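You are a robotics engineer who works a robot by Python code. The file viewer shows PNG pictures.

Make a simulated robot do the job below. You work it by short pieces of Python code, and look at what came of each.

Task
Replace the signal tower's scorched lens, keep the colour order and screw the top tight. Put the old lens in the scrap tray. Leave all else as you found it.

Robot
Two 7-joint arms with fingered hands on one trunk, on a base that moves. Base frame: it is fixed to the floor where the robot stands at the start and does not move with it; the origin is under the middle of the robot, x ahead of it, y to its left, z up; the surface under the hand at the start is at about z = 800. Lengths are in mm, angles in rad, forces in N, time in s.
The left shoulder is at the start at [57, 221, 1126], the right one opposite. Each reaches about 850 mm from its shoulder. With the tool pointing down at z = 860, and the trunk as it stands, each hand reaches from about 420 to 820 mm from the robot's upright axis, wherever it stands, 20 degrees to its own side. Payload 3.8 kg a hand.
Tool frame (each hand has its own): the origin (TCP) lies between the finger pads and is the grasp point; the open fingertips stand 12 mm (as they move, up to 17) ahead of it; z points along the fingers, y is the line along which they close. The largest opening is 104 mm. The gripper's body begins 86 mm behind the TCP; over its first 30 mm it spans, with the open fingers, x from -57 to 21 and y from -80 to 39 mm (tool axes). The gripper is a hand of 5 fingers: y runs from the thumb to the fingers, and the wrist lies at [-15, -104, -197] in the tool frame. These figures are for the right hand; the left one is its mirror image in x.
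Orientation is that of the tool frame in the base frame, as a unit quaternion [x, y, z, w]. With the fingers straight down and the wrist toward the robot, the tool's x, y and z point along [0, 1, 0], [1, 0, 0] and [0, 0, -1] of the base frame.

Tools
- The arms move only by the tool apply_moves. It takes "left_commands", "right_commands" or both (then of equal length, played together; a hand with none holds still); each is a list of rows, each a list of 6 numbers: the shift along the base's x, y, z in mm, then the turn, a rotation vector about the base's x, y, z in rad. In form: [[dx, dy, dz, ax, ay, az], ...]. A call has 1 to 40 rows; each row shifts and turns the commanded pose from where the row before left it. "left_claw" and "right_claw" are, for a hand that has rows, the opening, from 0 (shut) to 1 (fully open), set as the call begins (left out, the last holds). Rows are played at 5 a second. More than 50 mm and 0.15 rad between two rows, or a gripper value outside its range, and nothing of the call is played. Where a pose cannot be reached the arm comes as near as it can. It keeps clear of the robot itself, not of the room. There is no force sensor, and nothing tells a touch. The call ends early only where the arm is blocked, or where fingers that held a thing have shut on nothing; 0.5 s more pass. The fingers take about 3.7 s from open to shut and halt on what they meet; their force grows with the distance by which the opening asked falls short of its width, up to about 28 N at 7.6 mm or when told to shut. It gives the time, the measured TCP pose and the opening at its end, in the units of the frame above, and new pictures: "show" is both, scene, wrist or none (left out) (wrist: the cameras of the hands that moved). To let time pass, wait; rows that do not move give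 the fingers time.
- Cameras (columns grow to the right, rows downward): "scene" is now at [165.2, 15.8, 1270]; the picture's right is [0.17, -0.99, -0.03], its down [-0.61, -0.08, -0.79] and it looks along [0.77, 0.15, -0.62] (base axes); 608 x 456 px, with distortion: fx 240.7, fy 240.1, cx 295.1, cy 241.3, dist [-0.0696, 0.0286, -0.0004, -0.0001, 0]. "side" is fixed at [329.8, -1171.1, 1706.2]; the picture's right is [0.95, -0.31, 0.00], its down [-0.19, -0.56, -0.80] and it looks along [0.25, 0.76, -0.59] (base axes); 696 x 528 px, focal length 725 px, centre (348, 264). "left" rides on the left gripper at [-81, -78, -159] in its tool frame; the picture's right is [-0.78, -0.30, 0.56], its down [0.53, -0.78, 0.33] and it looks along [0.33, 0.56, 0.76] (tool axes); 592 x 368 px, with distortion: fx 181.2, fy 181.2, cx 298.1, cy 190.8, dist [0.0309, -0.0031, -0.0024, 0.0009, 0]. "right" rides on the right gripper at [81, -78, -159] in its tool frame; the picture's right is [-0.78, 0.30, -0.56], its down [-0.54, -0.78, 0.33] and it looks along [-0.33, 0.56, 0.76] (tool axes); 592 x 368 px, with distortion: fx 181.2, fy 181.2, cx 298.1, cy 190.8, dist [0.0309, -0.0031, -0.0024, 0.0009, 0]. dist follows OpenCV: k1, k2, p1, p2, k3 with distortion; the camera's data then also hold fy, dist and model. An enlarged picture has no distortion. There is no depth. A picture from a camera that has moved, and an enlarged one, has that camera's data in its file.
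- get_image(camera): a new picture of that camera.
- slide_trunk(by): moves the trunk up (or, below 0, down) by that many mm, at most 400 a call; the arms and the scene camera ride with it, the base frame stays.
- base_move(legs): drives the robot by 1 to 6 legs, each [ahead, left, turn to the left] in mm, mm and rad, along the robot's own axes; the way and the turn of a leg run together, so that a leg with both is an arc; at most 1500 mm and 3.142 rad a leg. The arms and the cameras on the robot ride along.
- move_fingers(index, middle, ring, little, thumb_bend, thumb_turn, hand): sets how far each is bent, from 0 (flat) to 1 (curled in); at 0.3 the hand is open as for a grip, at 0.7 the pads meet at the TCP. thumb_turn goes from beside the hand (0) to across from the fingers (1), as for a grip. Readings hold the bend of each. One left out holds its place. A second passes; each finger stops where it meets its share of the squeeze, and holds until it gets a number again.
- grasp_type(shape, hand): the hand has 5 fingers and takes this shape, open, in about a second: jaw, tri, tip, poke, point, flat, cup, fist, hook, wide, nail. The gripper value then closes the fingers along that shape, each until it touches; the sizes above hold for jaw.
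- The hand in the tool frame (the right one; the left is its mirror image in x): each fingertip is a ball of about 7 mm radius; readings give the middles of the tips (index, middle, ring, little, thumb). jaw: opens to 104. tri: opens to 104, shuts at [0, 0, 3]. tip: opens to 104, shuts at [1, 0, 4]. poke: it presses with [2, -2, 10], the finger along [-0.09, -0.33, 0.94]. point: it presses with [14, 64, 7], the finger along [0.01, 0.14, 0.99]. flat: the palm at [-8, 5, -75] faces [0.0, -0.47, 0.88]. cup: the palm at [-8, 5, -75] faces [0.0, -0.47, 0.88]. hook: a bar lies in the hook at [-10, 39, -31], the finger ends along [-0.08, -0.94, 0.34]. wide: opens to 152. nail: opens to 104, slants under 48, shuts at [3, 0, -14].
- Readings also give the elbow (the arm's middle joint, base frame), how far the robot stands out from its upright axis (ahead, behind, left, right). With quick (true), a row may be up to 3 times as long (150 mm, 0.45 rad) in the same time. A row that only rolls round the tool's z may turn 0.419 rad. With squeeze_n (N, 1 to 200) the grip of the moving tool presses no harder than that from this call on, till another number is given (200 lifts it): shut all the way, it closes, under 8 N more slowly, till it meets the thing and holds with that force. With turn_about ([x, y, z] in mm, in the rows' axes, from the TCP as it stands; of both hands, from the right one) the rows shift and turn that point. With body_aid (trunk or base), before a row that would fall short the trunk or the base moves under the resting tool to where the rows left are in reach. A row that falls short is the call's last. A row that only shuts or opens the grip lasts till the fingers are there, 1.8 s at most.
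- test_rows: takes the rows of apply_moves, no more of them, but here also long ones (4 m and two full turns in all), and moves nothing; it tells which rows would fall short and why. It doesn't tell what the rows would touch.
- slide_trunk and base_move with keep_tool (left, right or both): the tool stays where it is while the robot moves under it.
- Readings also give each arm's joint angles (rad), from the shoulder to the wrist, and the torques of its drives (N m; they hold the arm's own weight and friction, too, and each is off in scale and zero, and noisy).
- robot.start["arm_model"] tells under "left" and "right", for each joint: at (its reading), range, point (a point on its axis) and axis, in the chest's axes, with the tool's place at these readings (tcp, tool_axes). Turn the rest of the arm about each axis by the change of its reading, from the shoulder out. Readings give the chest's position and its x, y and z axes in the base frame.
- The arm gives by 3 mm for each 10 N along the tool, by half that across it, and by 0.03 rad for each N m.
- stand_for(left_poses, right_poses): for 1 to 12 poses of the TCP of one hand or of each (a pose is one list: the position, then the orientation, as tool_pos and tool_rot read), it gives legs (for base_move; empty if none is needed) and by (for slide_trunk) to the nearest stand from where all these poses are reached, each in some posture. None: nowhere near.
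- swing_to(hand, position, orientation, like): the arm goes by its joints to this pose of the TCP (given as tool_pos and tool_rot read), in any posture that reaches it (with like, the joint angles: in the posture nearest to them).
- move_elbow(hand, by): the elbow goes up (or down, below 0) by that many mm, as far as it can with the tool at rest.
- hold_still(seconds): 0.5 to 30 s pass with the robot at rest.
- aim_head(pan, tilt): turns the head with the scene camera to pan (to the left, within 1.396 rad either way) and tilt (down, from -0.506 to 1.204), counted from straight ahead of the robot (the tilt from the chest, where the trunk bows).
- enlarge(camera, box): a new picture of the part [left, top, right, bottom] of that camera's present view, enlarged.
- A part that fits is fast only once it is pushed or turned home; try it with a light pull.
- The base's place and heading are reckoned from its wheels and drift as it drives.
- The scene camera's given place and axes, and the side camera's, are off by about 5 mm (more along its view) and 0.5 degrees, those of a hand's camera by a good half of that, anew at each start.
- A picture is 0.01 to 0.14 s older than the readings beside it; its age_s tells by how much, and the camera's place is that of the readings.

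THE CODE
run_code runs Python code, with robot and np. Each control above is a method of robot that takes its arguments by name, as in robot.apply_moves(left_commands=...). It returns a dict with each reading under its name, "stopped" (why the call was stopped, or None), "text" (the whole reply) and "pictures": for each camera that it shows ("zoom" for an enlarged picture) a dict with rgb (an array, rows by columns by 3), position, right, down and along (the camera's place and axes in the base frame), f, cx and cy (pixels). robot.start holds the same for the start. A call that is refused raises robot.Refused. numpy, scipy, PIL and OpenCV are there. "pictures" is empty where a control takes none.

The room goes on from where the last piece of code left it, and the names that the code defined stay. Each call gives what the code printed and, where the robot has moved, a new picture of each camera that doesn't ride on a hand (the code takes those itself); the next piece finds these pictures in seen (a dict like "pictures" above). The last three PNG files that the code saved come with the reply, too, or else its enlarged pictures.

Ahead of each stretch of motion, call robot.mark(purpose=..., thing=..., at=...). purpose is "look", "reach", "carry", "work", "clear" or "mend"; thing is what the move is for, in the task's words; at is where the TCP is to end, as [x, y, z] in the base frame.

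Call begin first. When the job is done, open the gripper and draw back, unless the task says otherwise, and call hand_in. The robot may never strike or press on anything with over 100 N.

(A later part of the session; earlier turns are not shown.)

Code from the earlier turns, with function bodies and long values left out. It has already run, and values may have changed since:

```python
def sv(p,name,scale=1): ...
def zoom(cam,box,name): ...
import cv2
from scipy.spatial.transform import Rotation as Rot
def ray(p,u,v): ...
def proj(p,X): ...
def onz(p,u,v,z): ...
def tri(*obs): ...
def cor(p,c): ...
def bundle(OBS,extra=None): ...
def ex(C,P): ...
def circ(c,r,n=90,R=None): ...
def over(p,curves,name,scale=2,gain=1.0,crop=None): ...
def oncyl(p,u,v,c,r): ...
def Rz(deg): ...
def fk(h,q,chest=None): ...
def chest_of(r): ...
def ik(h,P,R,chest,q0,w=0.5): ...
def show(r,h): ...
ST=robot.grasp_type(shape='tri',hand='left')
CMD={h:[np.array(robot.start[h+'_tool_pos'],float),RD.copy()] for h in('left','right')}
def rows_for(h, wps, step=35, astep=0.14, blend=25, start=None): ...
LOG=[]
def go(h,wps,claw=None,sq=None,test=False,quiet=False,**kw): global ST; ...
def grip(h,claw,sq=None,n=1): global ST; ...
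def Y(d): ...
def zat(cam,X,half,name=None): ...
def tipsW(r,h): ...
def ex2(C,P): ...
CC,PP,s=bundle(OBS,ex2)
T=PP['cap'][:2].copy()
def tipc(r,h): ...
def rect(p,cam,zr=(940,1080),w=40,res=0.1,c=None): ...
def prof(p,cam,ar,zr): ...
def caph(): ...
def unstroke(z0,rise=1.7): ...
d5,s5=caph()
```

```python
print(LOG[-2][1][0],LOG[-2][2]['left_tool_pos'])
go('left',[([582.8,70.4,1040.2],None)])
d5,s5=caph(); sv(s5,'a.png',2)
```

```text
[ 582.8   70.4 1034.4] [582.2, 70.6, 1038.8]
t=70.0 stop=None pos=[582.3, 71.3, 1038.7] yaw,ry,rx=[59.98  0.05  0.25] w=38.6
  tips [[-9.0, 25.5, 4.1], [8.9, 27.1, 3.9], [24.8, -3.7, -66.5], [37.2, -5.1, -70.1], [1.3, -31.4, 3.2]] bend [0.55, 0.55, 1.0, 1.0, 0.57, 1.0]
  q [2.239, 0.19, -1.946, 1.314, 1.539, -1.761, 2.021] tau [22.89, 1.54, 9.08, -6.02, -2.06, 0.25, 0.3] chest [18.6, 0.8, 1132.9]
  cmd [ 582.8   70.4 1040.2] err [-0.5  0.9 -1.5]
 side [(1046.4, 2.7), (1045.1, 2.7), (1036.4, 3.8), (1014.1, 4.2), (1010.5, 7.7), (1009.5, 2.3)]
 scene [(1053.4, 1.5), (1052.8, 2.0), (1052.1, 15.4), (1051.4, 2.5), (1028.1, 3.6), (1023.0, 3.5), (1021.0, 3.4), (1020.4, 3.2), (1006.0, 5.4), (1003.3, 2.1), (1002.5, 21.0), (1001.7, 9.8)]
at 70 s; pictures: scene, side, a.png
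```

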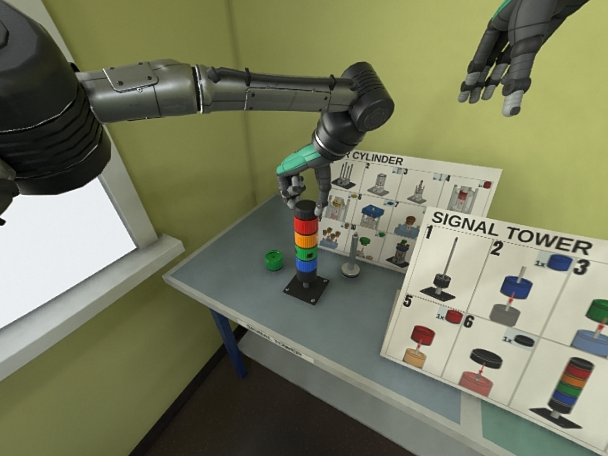

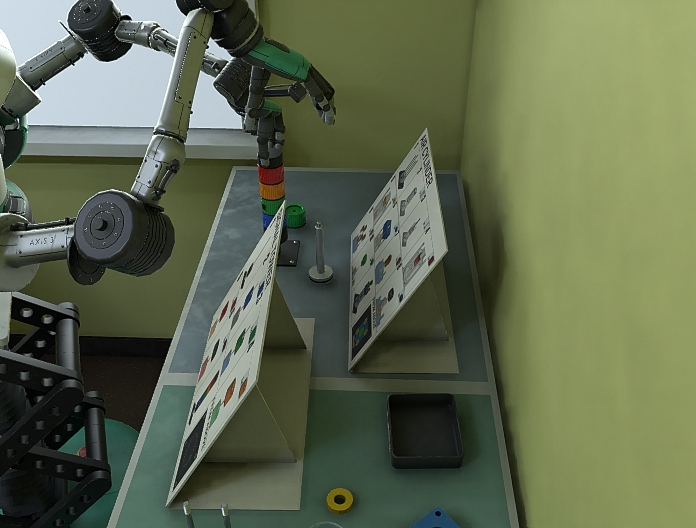

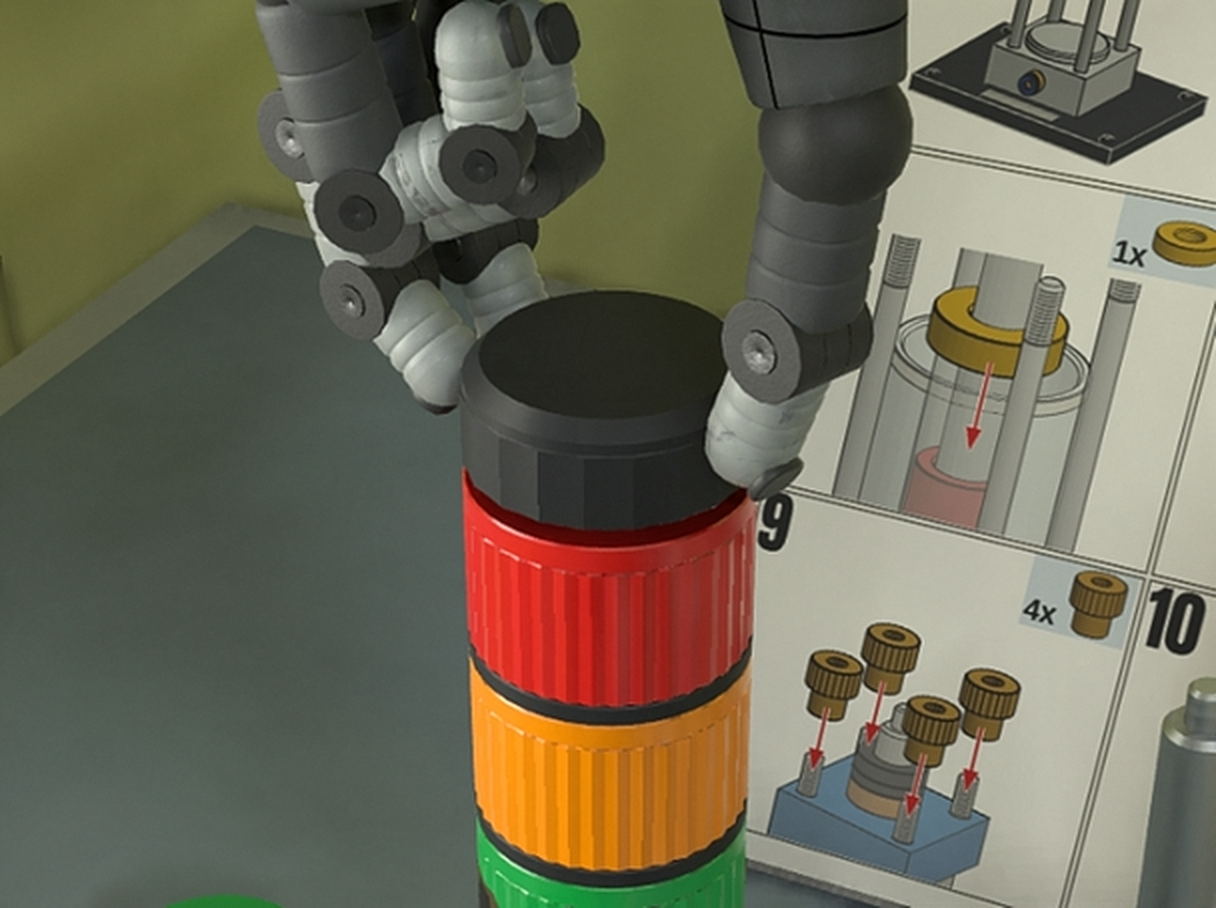

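```python
def sync(h,r=None,k=1.0):
    r=r or ST; CMD[h][0]=CMD[h][0]+k*(np.array(r[h+'_tool_pos'])-CMD[h][0])
def unstroke(z0,rise=2.5):
    r=robot.apply_moves(left_commands=[[0]*6],left_claw=0.62); print('released',r['left_tool_pos'],'cmd',CMD['left'][0]); sync('left',r)
    go('left',[([582.4,70.5,z0],Y(-118))],astep=0.3,quiet=True); print('back',ST['left_tool_pos'])
    r=robot.apply_moves(left_commands=[[0]*6],left_claw=0.25,squeeze_n=16); print('gripped',r['left_tool_pos'])
    sync('left',r,0.7); zz=r['left_tool_pos'][2]
    go('left',[([582.4,70.5,zz+rise],Y(60))],astep=0.24); print(tipc(ST,'left'))
unstroke(1035.3,2.5)
d5,s5=caph(); sv(s5,'a.png',2)
```

```text
released [583.3, 68.4, 1043.1] cmd [ 582.8   70.4 1040.2]
back [583.3, 71.8, 1033.4]
gripped [583.1, 71.7, 1035.0]
t=79.7 stop=None pos=[583.8, 70.0, 1033.8] yaw,ry,rx=[60.09 -0.27 -0.31] w=40.5
  tips [[-8.0, 26.3, 3.9], [9.0, 28.0, 4.4], [25.4, -4.7, -65.1], [37.5, -6.6, -70.8], [2.6, -30.2, 3.4]] bend [0.55, 0.54, 1.0, 1.0, 0.57, 1.0]
  q [2.248, 0.188, -1.969, 1.323, 1.557, -1.738, 2.033] tau [20.9, 2.01, 7.35, -5.44, -1.3, -0.64, 0.06] chest [17.9, 0.7, 1131.3]
  cmd [ 582.4   70.5 1037.5] err [ 1.4 -0.5 -3.7]
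(array([ 3.3 , -0.82]), array([580.55,  70.91]), np.float64(29.4))
 side [(1047.1, 3.8), (1045.2, 1.5), (1036.9, 4.2), (1028.7, 1.7), (1028.0, 1.8), (1014.8, 4.6), (1014.3, 10.6), (1010.5, 7.9), (1009.5, 2.7)]
 scene [(1053.8, 2.0), (1053.2, 2.2), (1052.5, 15.1), (1051.9, 2.3), (1028.5, 4.0), (1023.4, 3.9), (1021.4, 2.5), (1020.6, 2.1), (1006.2, 4.4), (1002.3, 21.3), (1001.6, 11.7), (1000.9, 1.7)]
at 80 s; pictures: scene, side, a.png
```

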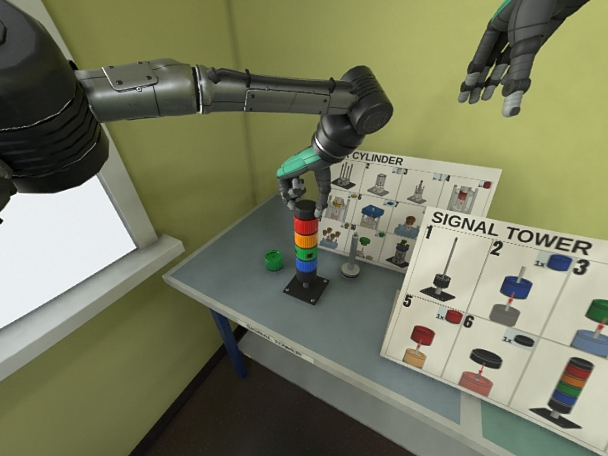

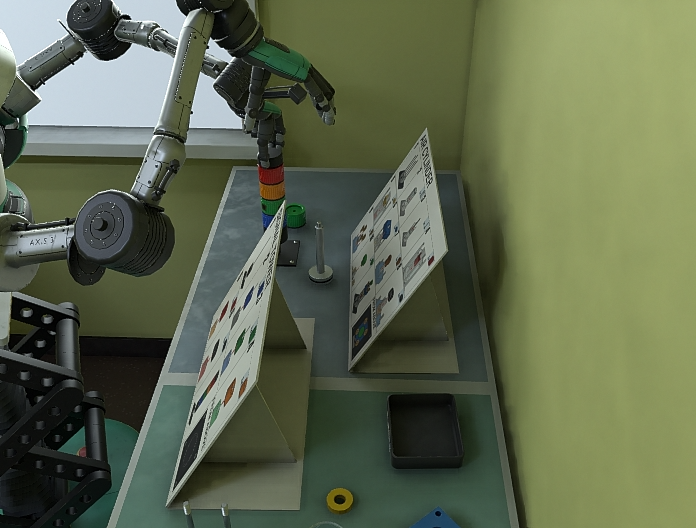

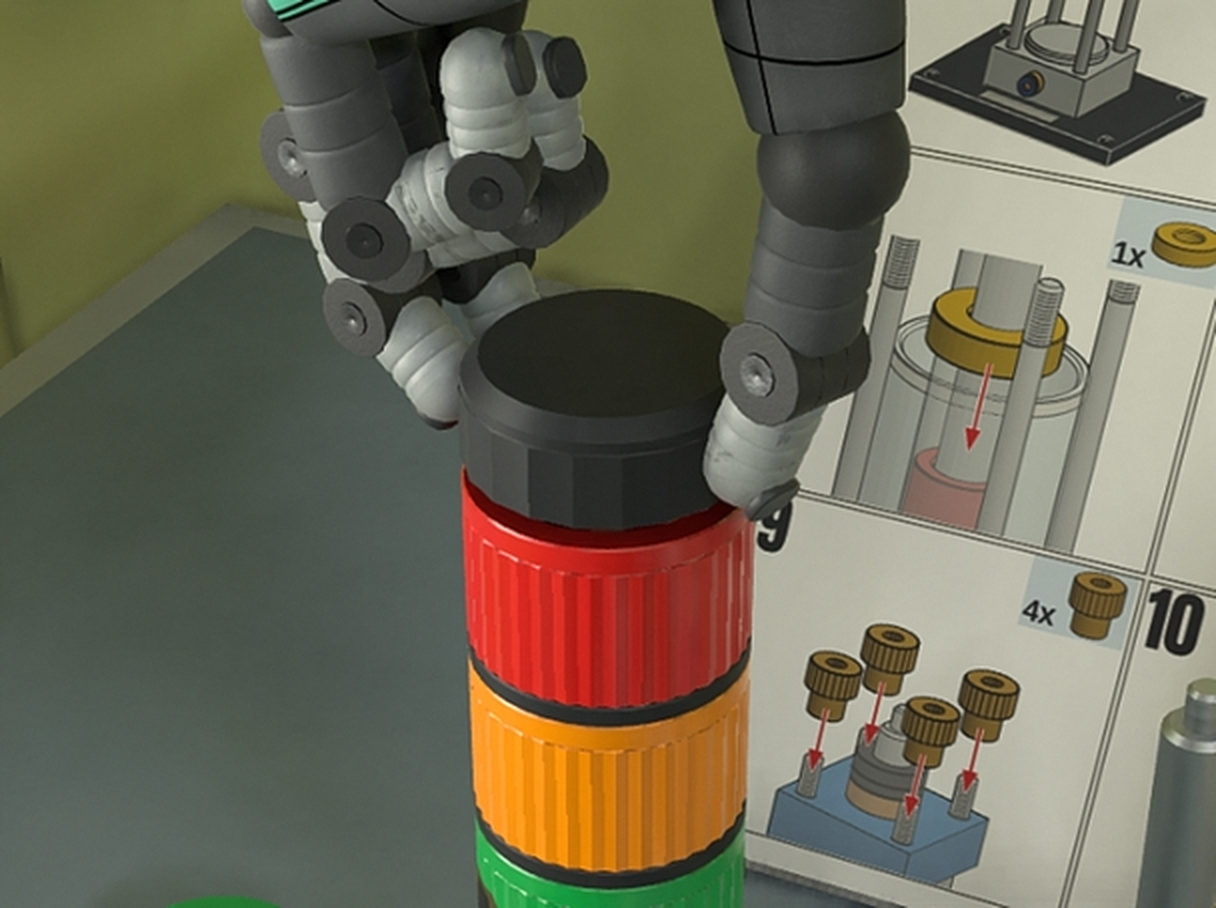

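```python
def unstroke(z0,rise=2.5):
    r=robot.apply_moves(left_commands=[[0]*6],left_claw=0.62); print('released',r['left_tool_pos'],'cmd',CMD['left'][0])
    go('left',[([582.6,70.3,z0],Y(-118))],astep=0.3,quiet=True); print('back',ST['left_tool_pos'])
    r=robot.apply_moves(left_commands=[[0]*6],left_claw=0.25,squeeze_n=16); print('gripped',r['left_tool_pos'])
    go('left',[([582.6,70.3,z0+rise],Y(60))],astep=0.24); print(tipc(ST,'left'))
unstroke(1037.3,2.8)
d5,s5=caph(); sv(s5,'a.png',2)
```

```text
released [581.8, 69.6, 1038.1] cmd [ 582.4   70.5 1037.5]
back [582.3, 70.1, 1036.7]
gripped [582.8, 69.7, 1036.4]
t=89.2 stop=None pos=[582.4, 71.8, 1039.4] yaw,ry,rx=[60.09 -0.03  0.11] w=40.8
  tips [[-8.9, 28.6, 4.4], [9.0, 26.9, 4.2], [25.4, -3.7, -66.8], [37.2, -5.0, -69.8], [-1.2, -29.5, 2.5]] bend [0.54, 0.55, 1.0, 1.0, 0.55, 1.0]
  q [2.262, 0.187, -1.976, 1.321, 1.571, -1.738, 2.026] tau [16.67, 1.87, 6.01, -4.08, -0.58, -0.32, -0.03] chest [18.3, -0.1, 1131.1]
  cmd [ 582.6   70.3 1040.1] err [-0.2  1.5 -0.7]
(array([-2.6 , -0.12]), array([584.59,  70.4 ]), np.float64(29.4))
 side [(1049.0, 4.1), (1039.3, 4.4), (1030.5, 1.6), (1017.7, 2.3), (1017.1, 5.6), (1010.5, 7.4), (1009.5, 1.9)]
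 scene [(1055.7, 15.9), (1055.1, 2.4), (1032.5, 3.7), (1027.5, 2.9), (1025.3, 1.8), (1010.7, 2.7), (1005.9, 3.1), (1003.4, 3.0), (1002.5, 19.9), (1001.7, 10.0)]
at 89 s; pictures: scene, side, a.png
```

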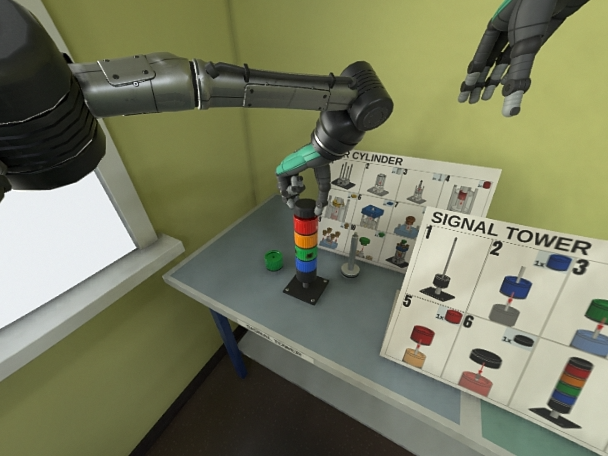

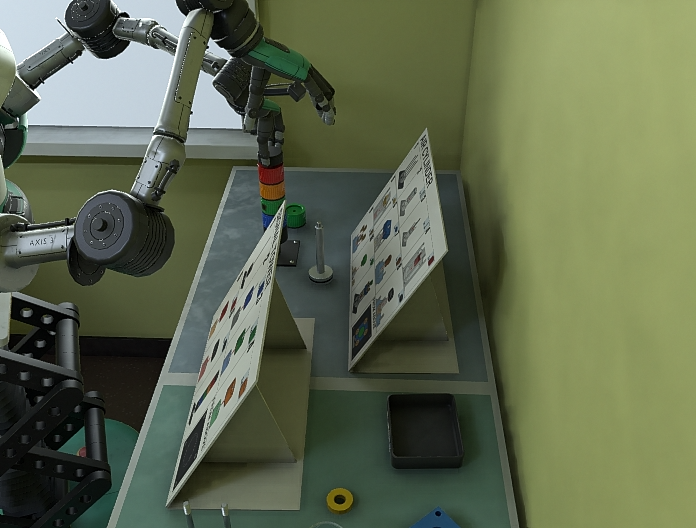

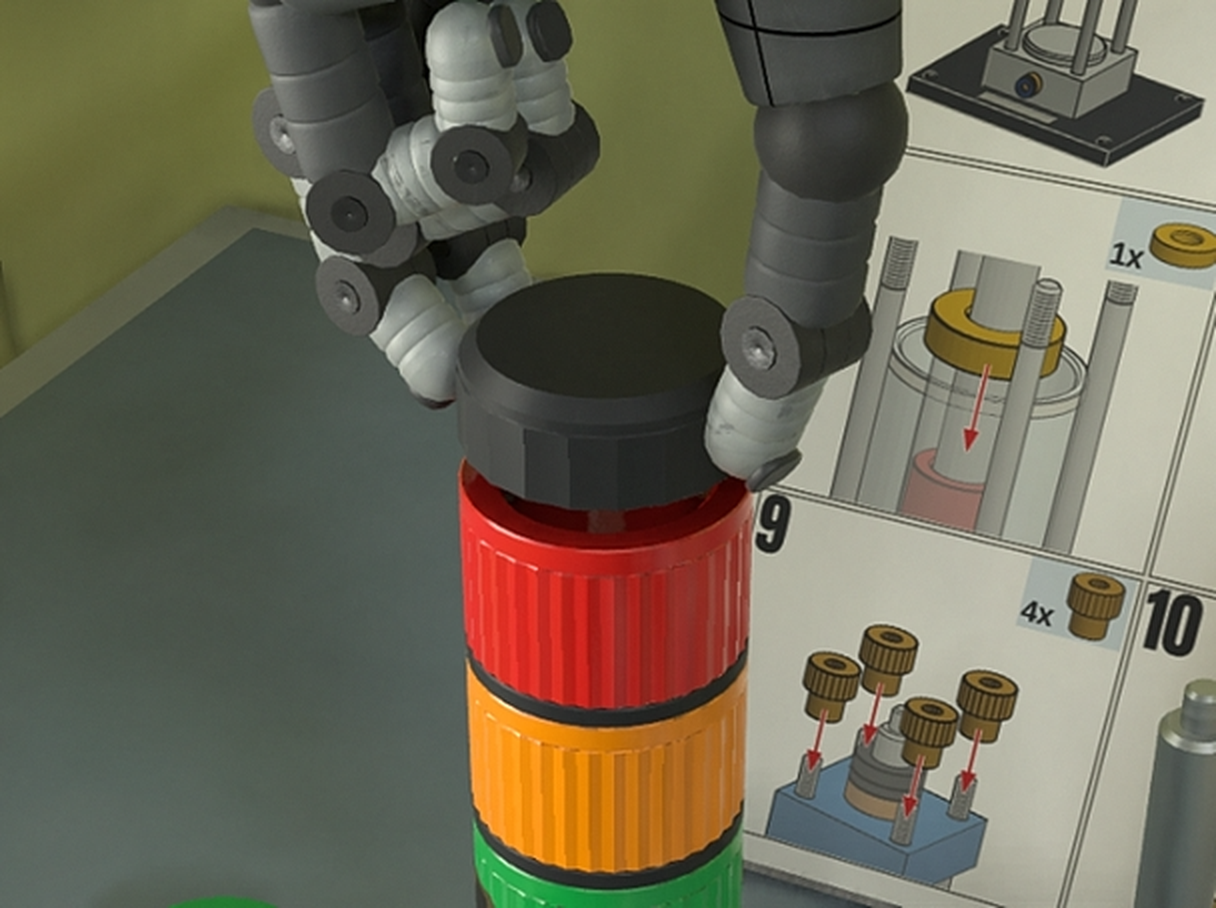

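```python
PC=np.array([650,310.]); PR=np.array([590,258.]); PA=np.array([533,203.])
robot.mark(purpose='carry',thing='top cap, set aside on the table',at=[*PC,814])
wp=[([582.6,70.5,1072],Y(55)),([615,200,1040],Y(-5)),([*PC,880],Y(-45)),([*PC,820],None)]
go('left',wp,step=[14,35,35,20],test=True)
go('left',wp,step=[14,35,35,20],blend=30)
h6=zat('left',[*PC,810],80,'a.png'); s6=zat('scene',[*T,1020],40,'b.png'); d6=zat('side',[*T,1020],58,'c.png'); ST6=ST
```

```text
19 every row is in reach
left fingertips at the last pose, as now bent (base frame): [[663.0, 284.0, 815.0], [675.0, 298.0, 815.0], [664.0, 331.0, 885.0], [672.0, 340.0, 889.0], [627.0, 331.0, 816.0]]
t=93.4 stop=None pos=[649.8, 311.6, 819.0] yaw,ry,rx=[-44.97  -0.11   0.04] w=40.5
  tips [[-9.4, 27.0, 3.6], [9.0, 26.9, 4.2], [25.4, -3.7, -66.8], [37.2, -5.0, -69.8], [0.0, -28.9, 3.2]] bend [0.54, 0.54, 1.0, 1.0, 0.55, 1.0]
  q [1.635, 0.862, -1.759, 1.051, 2.135, -0.81, -0.85] tau [16.5, 1.49, 7.59, -0.99, 0.51, 0.58, -0.05] chest [18.4, 0.2, 1131.4]
  cmd [650. 310. 820.] err [-0.2  1.6 -1. ]
at 93 s; pictures: scene, side, a.png, b.png, c.png
```

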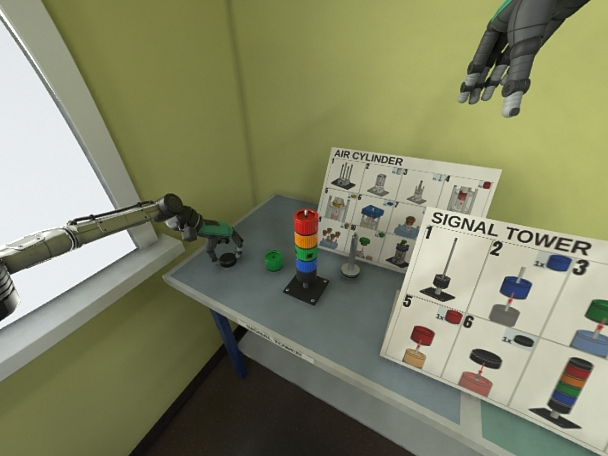

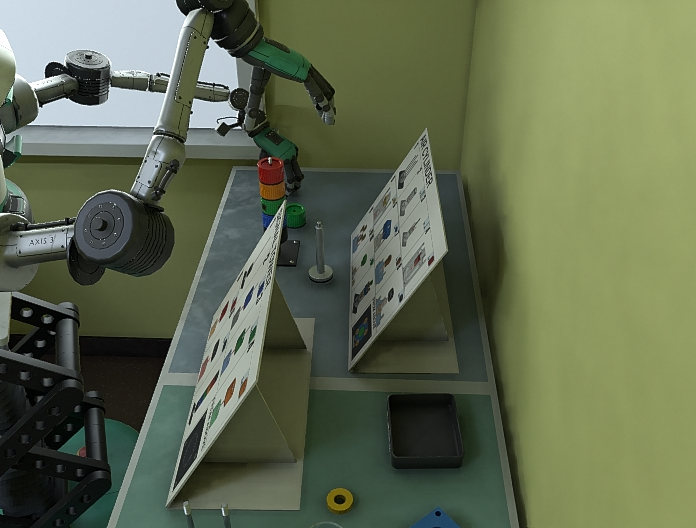

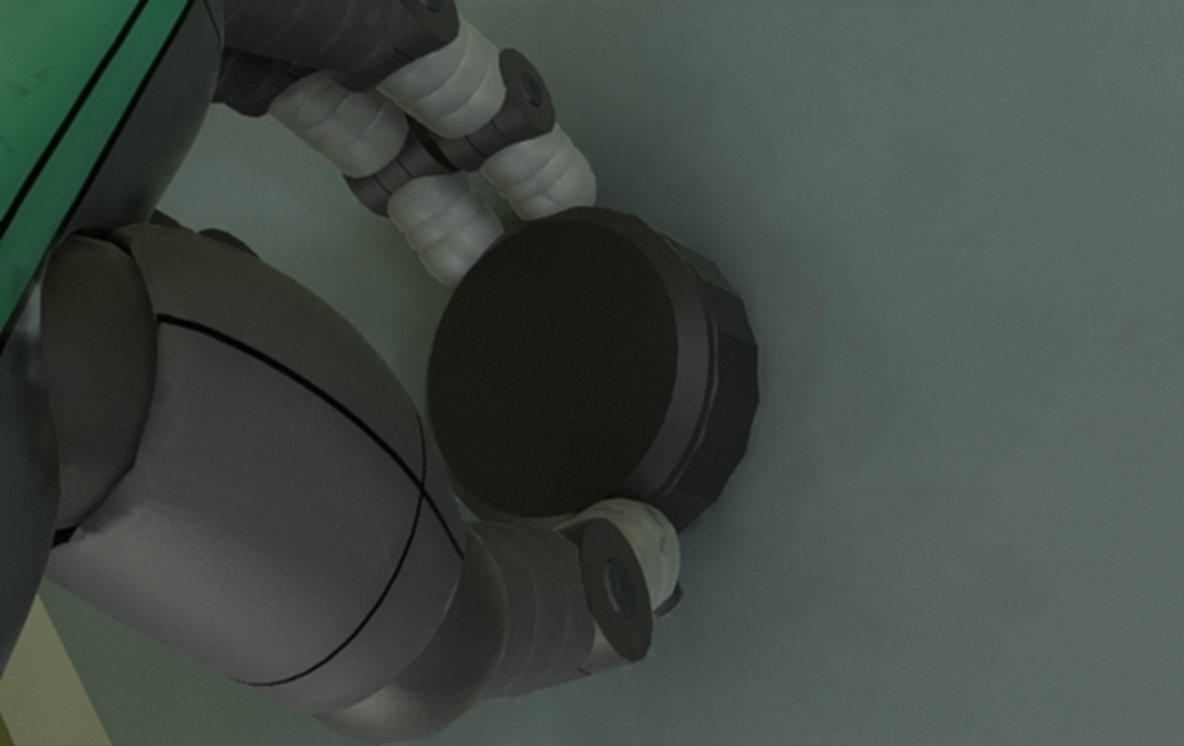

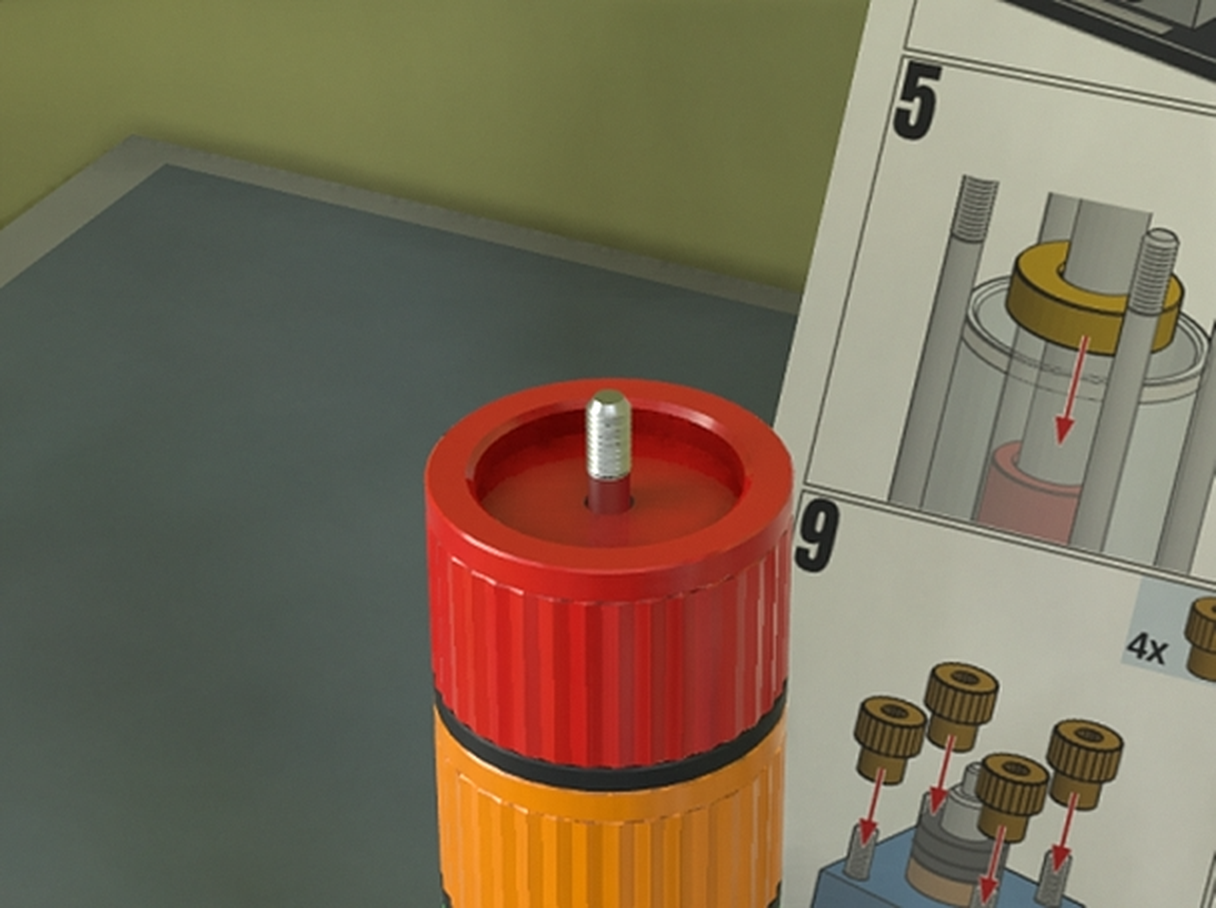

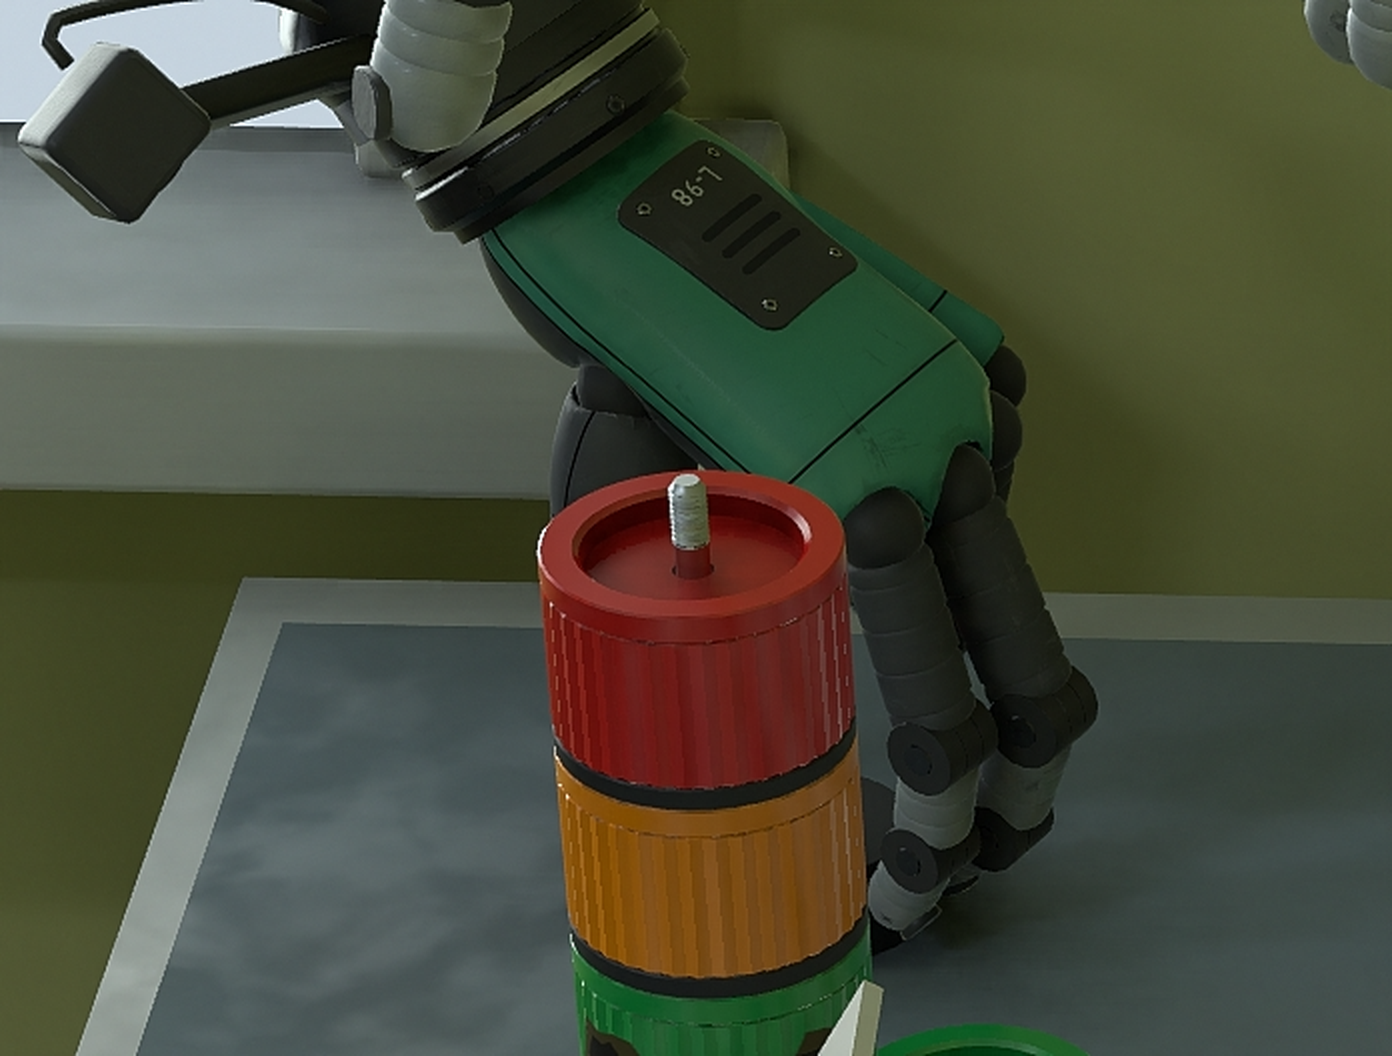

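```python
ROD,e=tri((cor(s6,CC['scene']),609/2,396/2),(cor(d6,CC['side']),687/2,480/2)); print('rod tip',ROD,e)
def jac(h,r):
    q=np.array(r[h+'_joint angles']); ch=chest_of(r); p0,R0_,_=fk(h,q,ch); J=np.zeros((6,7))
    for i in range(7):
        d=np.zeros(7); d[i]=1e-4; p,R,_=fk(h,q+d,ch); J[:3,i]=(p-p0)/1e-4/1000; J[3:,i]=cv2.Rodrigues(R@np.linalg.inv(R0_))[0].ravel()/1e-4
    return J
def dF(h,r0,r1):
    # change of the force that the hand exerts
    J=jac(h,r1); dt=np.array(r1[h+'_joint torques'])-np.array(r0[h+'_joint torques']); w=1/np.array([1,1,.6,.6,.25,.25,.1])
    return np.linalg.lstsq(J[:3].T*w[:,None],dt*w,rcond=None)[0]
def lower_until(h,zs,thr=3.0):
    r0=ST
    for z in zs:
        go(h,[([*CMD[h][0][:2],z],None)],quiet=True); f=dF(h,r0,ST); print(z,ST[h+'_tool_pos'],f)
        if f[2]<-thr: return True
    return False
print(lower_until('left',[816,813.5,811.5]))
s7=zat('scene',[*PC,810],30,'a.png')
```

```text
rod tip [ 582.41   70.68 1029.95] [0.2, 0.2]
816 [650.5, 311.0, 818.0] [ 1.72 -0.58 -4.7 ]
True
at 94 s; pictures: scene, side, a.png
```

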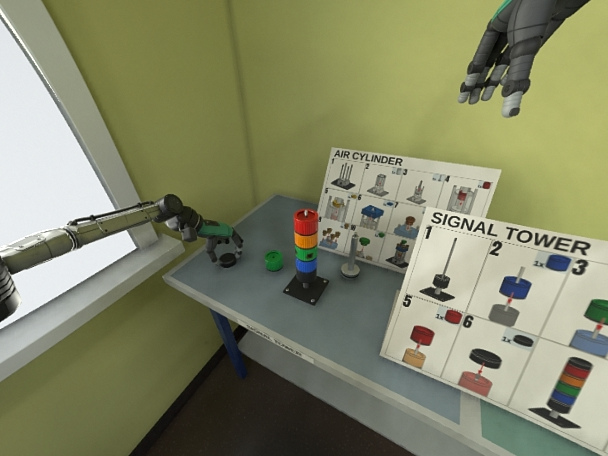

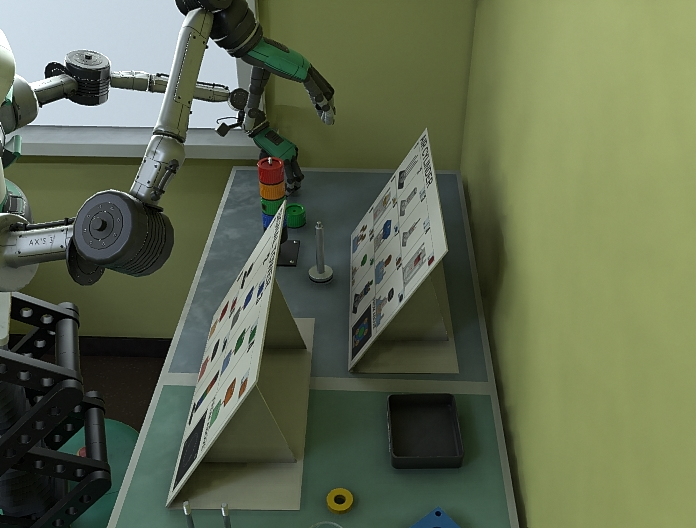

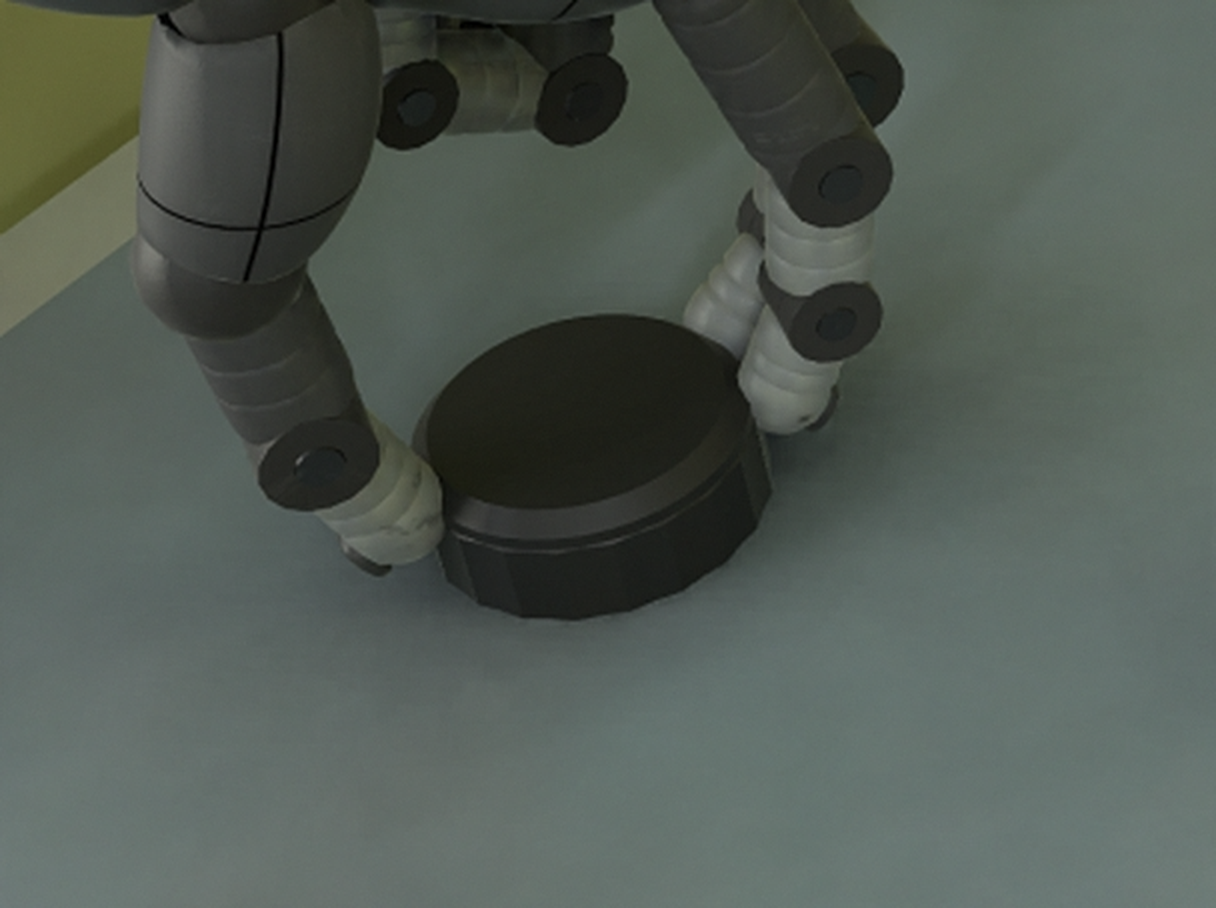

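```python
robot.mark(purpose='clear',thing='top cap',at=[*PC,860])
grip('left',0.66)
hcap=zat('left',[*PC,810],80); scap=zat('scene',[*PC,810],30); STcap=ST
T=np.array([582.5,70.6])
robot.mark(purpose='reach',thing='red lens',at=[*T,1008.5])
go('left',[([PC[0]-5,PC[1]-10,900],None),([600,160,1065],None),([*T,1062],None),([*T,1008.5],None)],step=[30,40,35,18],claw=0.72,blend=35)
```

```text
t=95.5 stop=None pos=[650.7, 311.4, 814.7] yaw,ry,rx=[-45.33   0.26   0.02] w=68.2
  tips [[-8.7, 42.0, 3.6], [7.1, 41.1, 4.1], [25.0, -7.1, -56.2], [36.0, -7.4, -63.4], [0.6, -43.3, 2.8]] bend [0.43, 0.43, 0.96, 0.97, 0.45, 0.99]
  q [1.623, 0.852, -1.751, 1.028, 2.143, -0.824, -0.869] tau [17.17, 0.74, 7.31, -0.82, 0.58, 0.54, 0.01] chest [17.3, 0.1, 1132.0]
t=98.8 stop=None pos=[583.1, 70.8, 1008.2] yaw,ry,rx=[-45.33   0.15   0.06] w=73.6
  tips [[-8.3, 44.6, 4.6], [8.0, 44.6, 3.4], [24.9, -6.6, -56.0], [36.2, -7.4, -61.3], [0.2, -44.7, 3.1]] bend [0.41, 0.41, 0.95, 0.96, 0.42, 0.99]
  q [2.11, 0.695, -1.848, 1.606, 1.798, -0.89, 0.098] tau [16.8, -0.18, 8.69, -2.18, 0.04, 0.81, 0.02] chest [16.3, -0.2, 1134.7]
  cmd [ 582.5   70.6 1008.5] err [ 0.6  0.2 -0.3]
at 99 s; pictures: scene, side, 139_zoom.png, 141_zoom.png
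```

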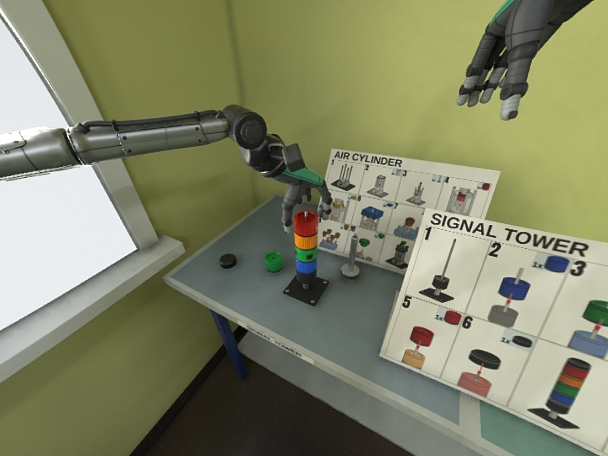

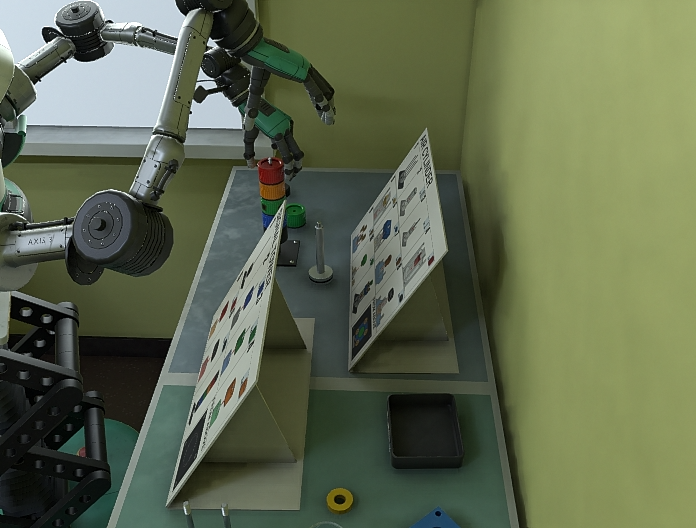

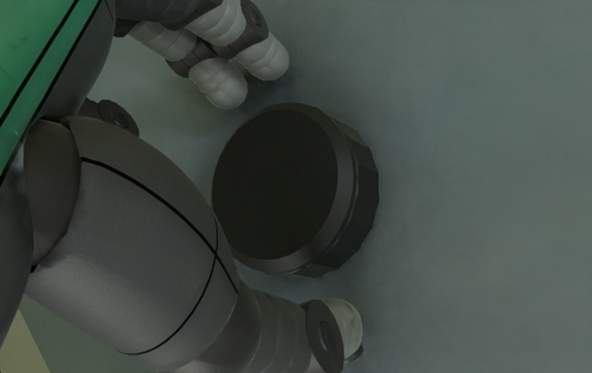

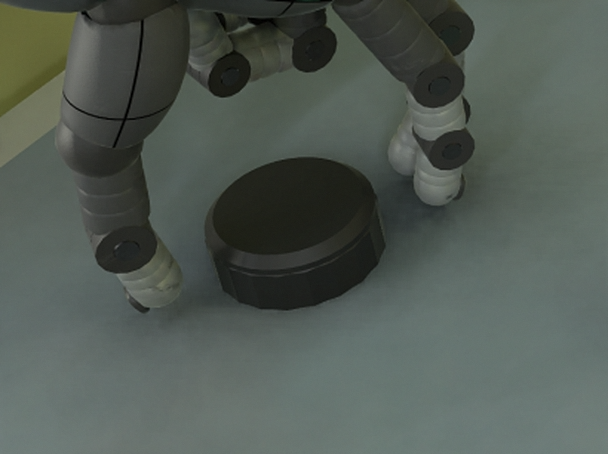

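```python
def hz(h,name=None,half=62):
    # hand camera: fixed box around the grip
    c=(298,215) if h=='right' else (298,215)
    p=robot.get_image(camera=h)['pictures'][h]
    Rm=Rot.from_quat(ST[h+'_tool_rot']).as_matrix(); u,v=proj(p,np.array(ST[h+'_tool_pos'])+Rm@np.array([0,0,5.]))[0]
    b=[int(round(x)) for x in(u-half,v-half*.62,u+half,v+half*.62)]
    z=robot.enlarge(camera=h,box=b)['pictures']['zoom']
    if name: sv(z,name,2)
    return z
grip('left',0.25,sq=14)
hR0=hz('left','a.png'); STR0=ST
robot.mark(purpose='carry',thing='red lens, set aside on the table',at=[*PR,829])
go('left',[([*T,1022],None)],step=7); print(dF('left',STR0,ST))
s8=zat('scene',[*T,1010],45,'b.png')
```

```text
t=100.3 stop=None pos=[583.2, 71.1, 1008.5] yaw,ry,rx=[-45.33   0.    -0.  ] w=42.5
  tips [[-9.2, 27.9, 3.6], [8.6, 27.8, 3.5], [24.8, -6.8, -60.4], [35.8, -7.1, -66.8], [-0.6, -29.2, 2.7]] bend [0.54, 0.54, 0.99, 1.0, 0.54, 1.0]
  q [2.11, 0.696, -1.848, 1.607, 1.799, -0.89, 0.098] tau [16.33, -0.91, 8.78, -2.78, 0.09, 0.89, 0.01] chest [16.6, -0.0, 1134.6]
t=101.2 stop=None pos=[581.8, 70.2, 1021.2] yaw,ry,rx=[-45.33   0.    -0.  ] w=41.9
  tips [[-9.2, 27.9, 3.6], [8.6, 27.8, 3.5], [25.3, -5.3, -64.4], [37.2, -5.8, -69.6], [-0.6, -29.2, 2.7]] bend [0.54, 0.54, 1.0, 1.0, 0.55, 1.0]
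  q [2.122, 0.696, -1.827, 1.597, 1.815, -0.92, 0.089] tau [16.69, -0.92, 8.56, -2.65, -0.05, 0.82, 0.03] chest [16.5, -0.0, 1134.6]
  cmd [ 582.5   70.6 1022. ] err [-0.7 -0.4 -0.8]
[-0.01  0.32 -0.08]
at 101 s; pictures: scene, side, a.png, b.png
```

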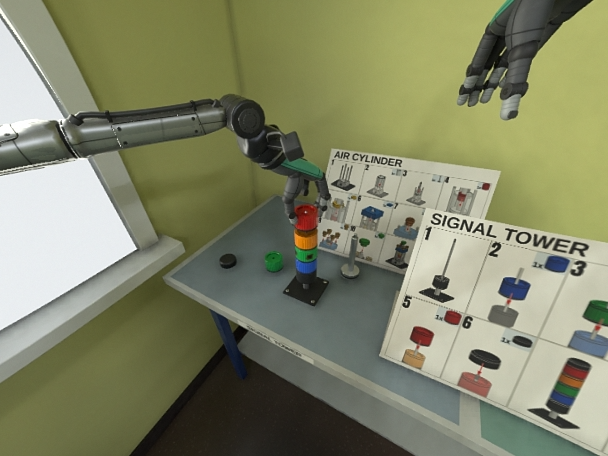

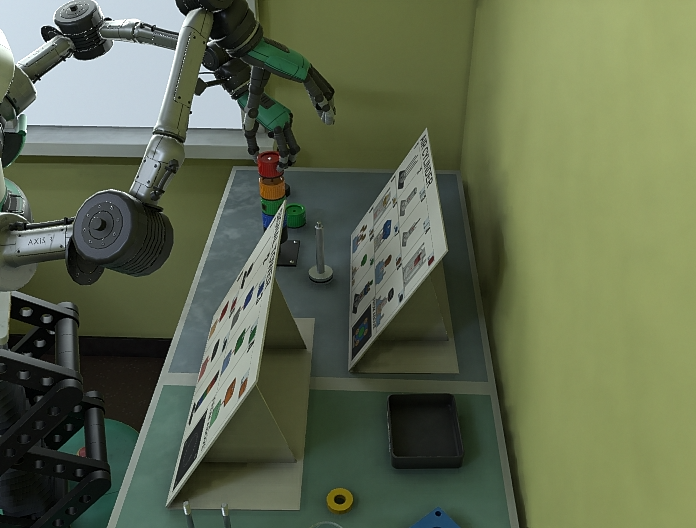

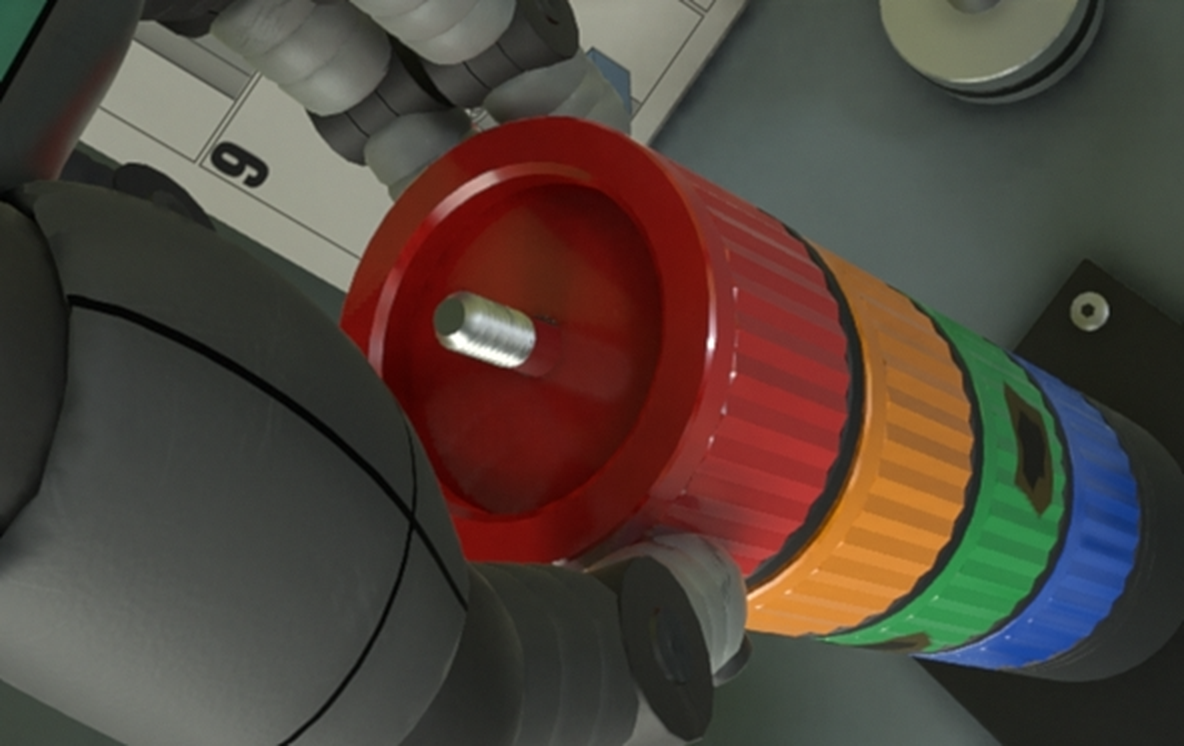

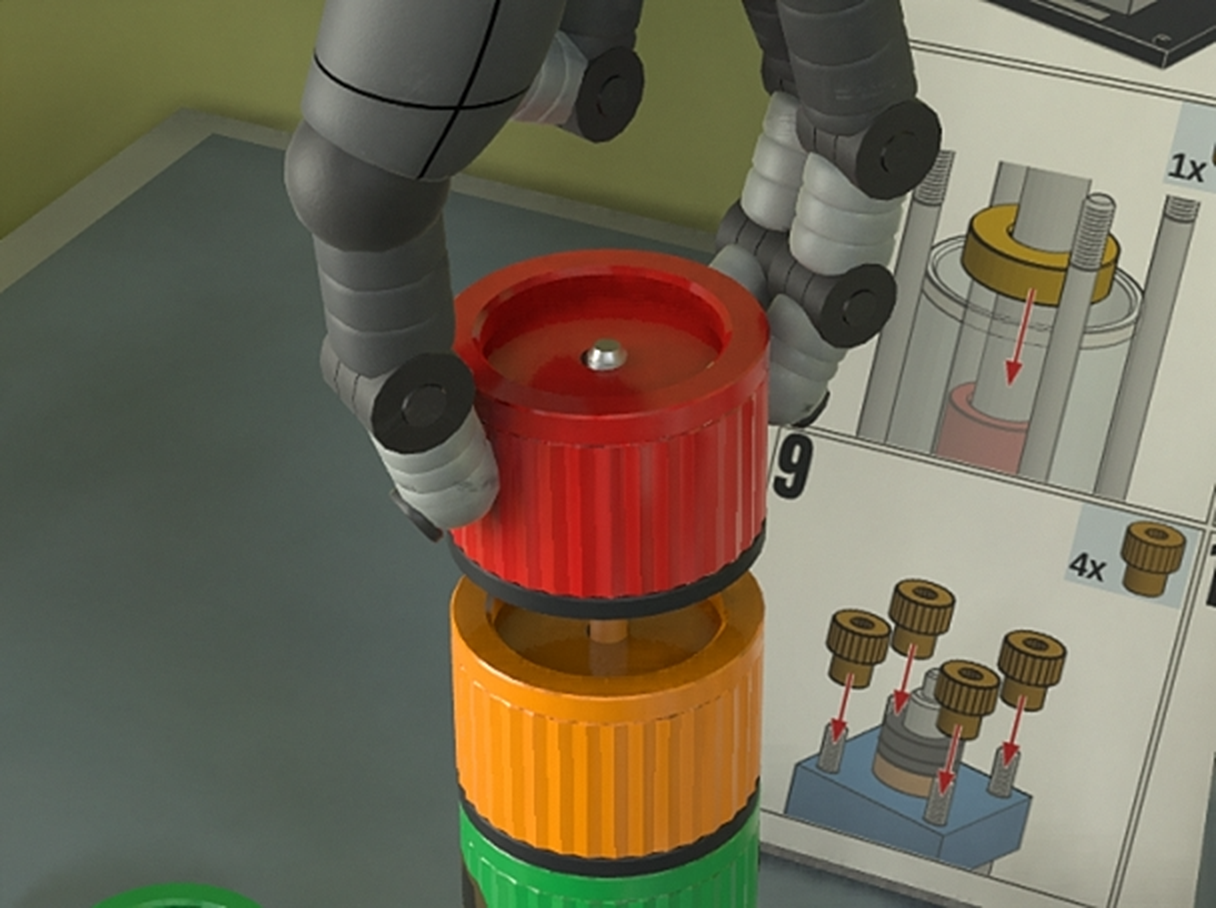

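```python
hR1=hz('left'); STR1=ST; sR1=s8; dR1=zat('side',[*T,1020],58)
go('left',[([*T,1090],None),([585,150,1075],None),([*PR,920],None),([*PR,834],None)],step=[12,30,38,20],blend=22)
print(lower_until('left',[829,827.5]))
hR2=hz('left','a.png')
```

```text
t=105.1 stop=None pos=[591.1, 257.1, 832.0] yaw,ry,rx=[-45.33   0.15   0.06] w=41.3
  tips [[-7.7, 27.7, 4.4], [8.4, 28.8, 4.1], [24.9, -4.6, -65.4], [37.3, -4.2, -71.1], [-0.6, -29.2, 2.7]] bend [0.54, 0.54, 1.0, 1.0, 0.55, 1.0]
  q [1.784, 1.026, -1.904, 1.497, 1.932, -0.686, -0.511] tau [15.52, 0.23, 8.73, -0.33, 0.31, 0.84, 0.06] chest [19.2, 0.2, 1131.8]
  cmd [590. 258. 834.] err [ 1.1 -0.9 -2. ]
829 [591.2, 258.5, 828.8] [ 0.    0.14 -0.84]
827.5 [590.7, 258.3, 828.5] [-0.33 -0.29 -3.05]
True
at 106 s; pictures: scene, side, a.png
```

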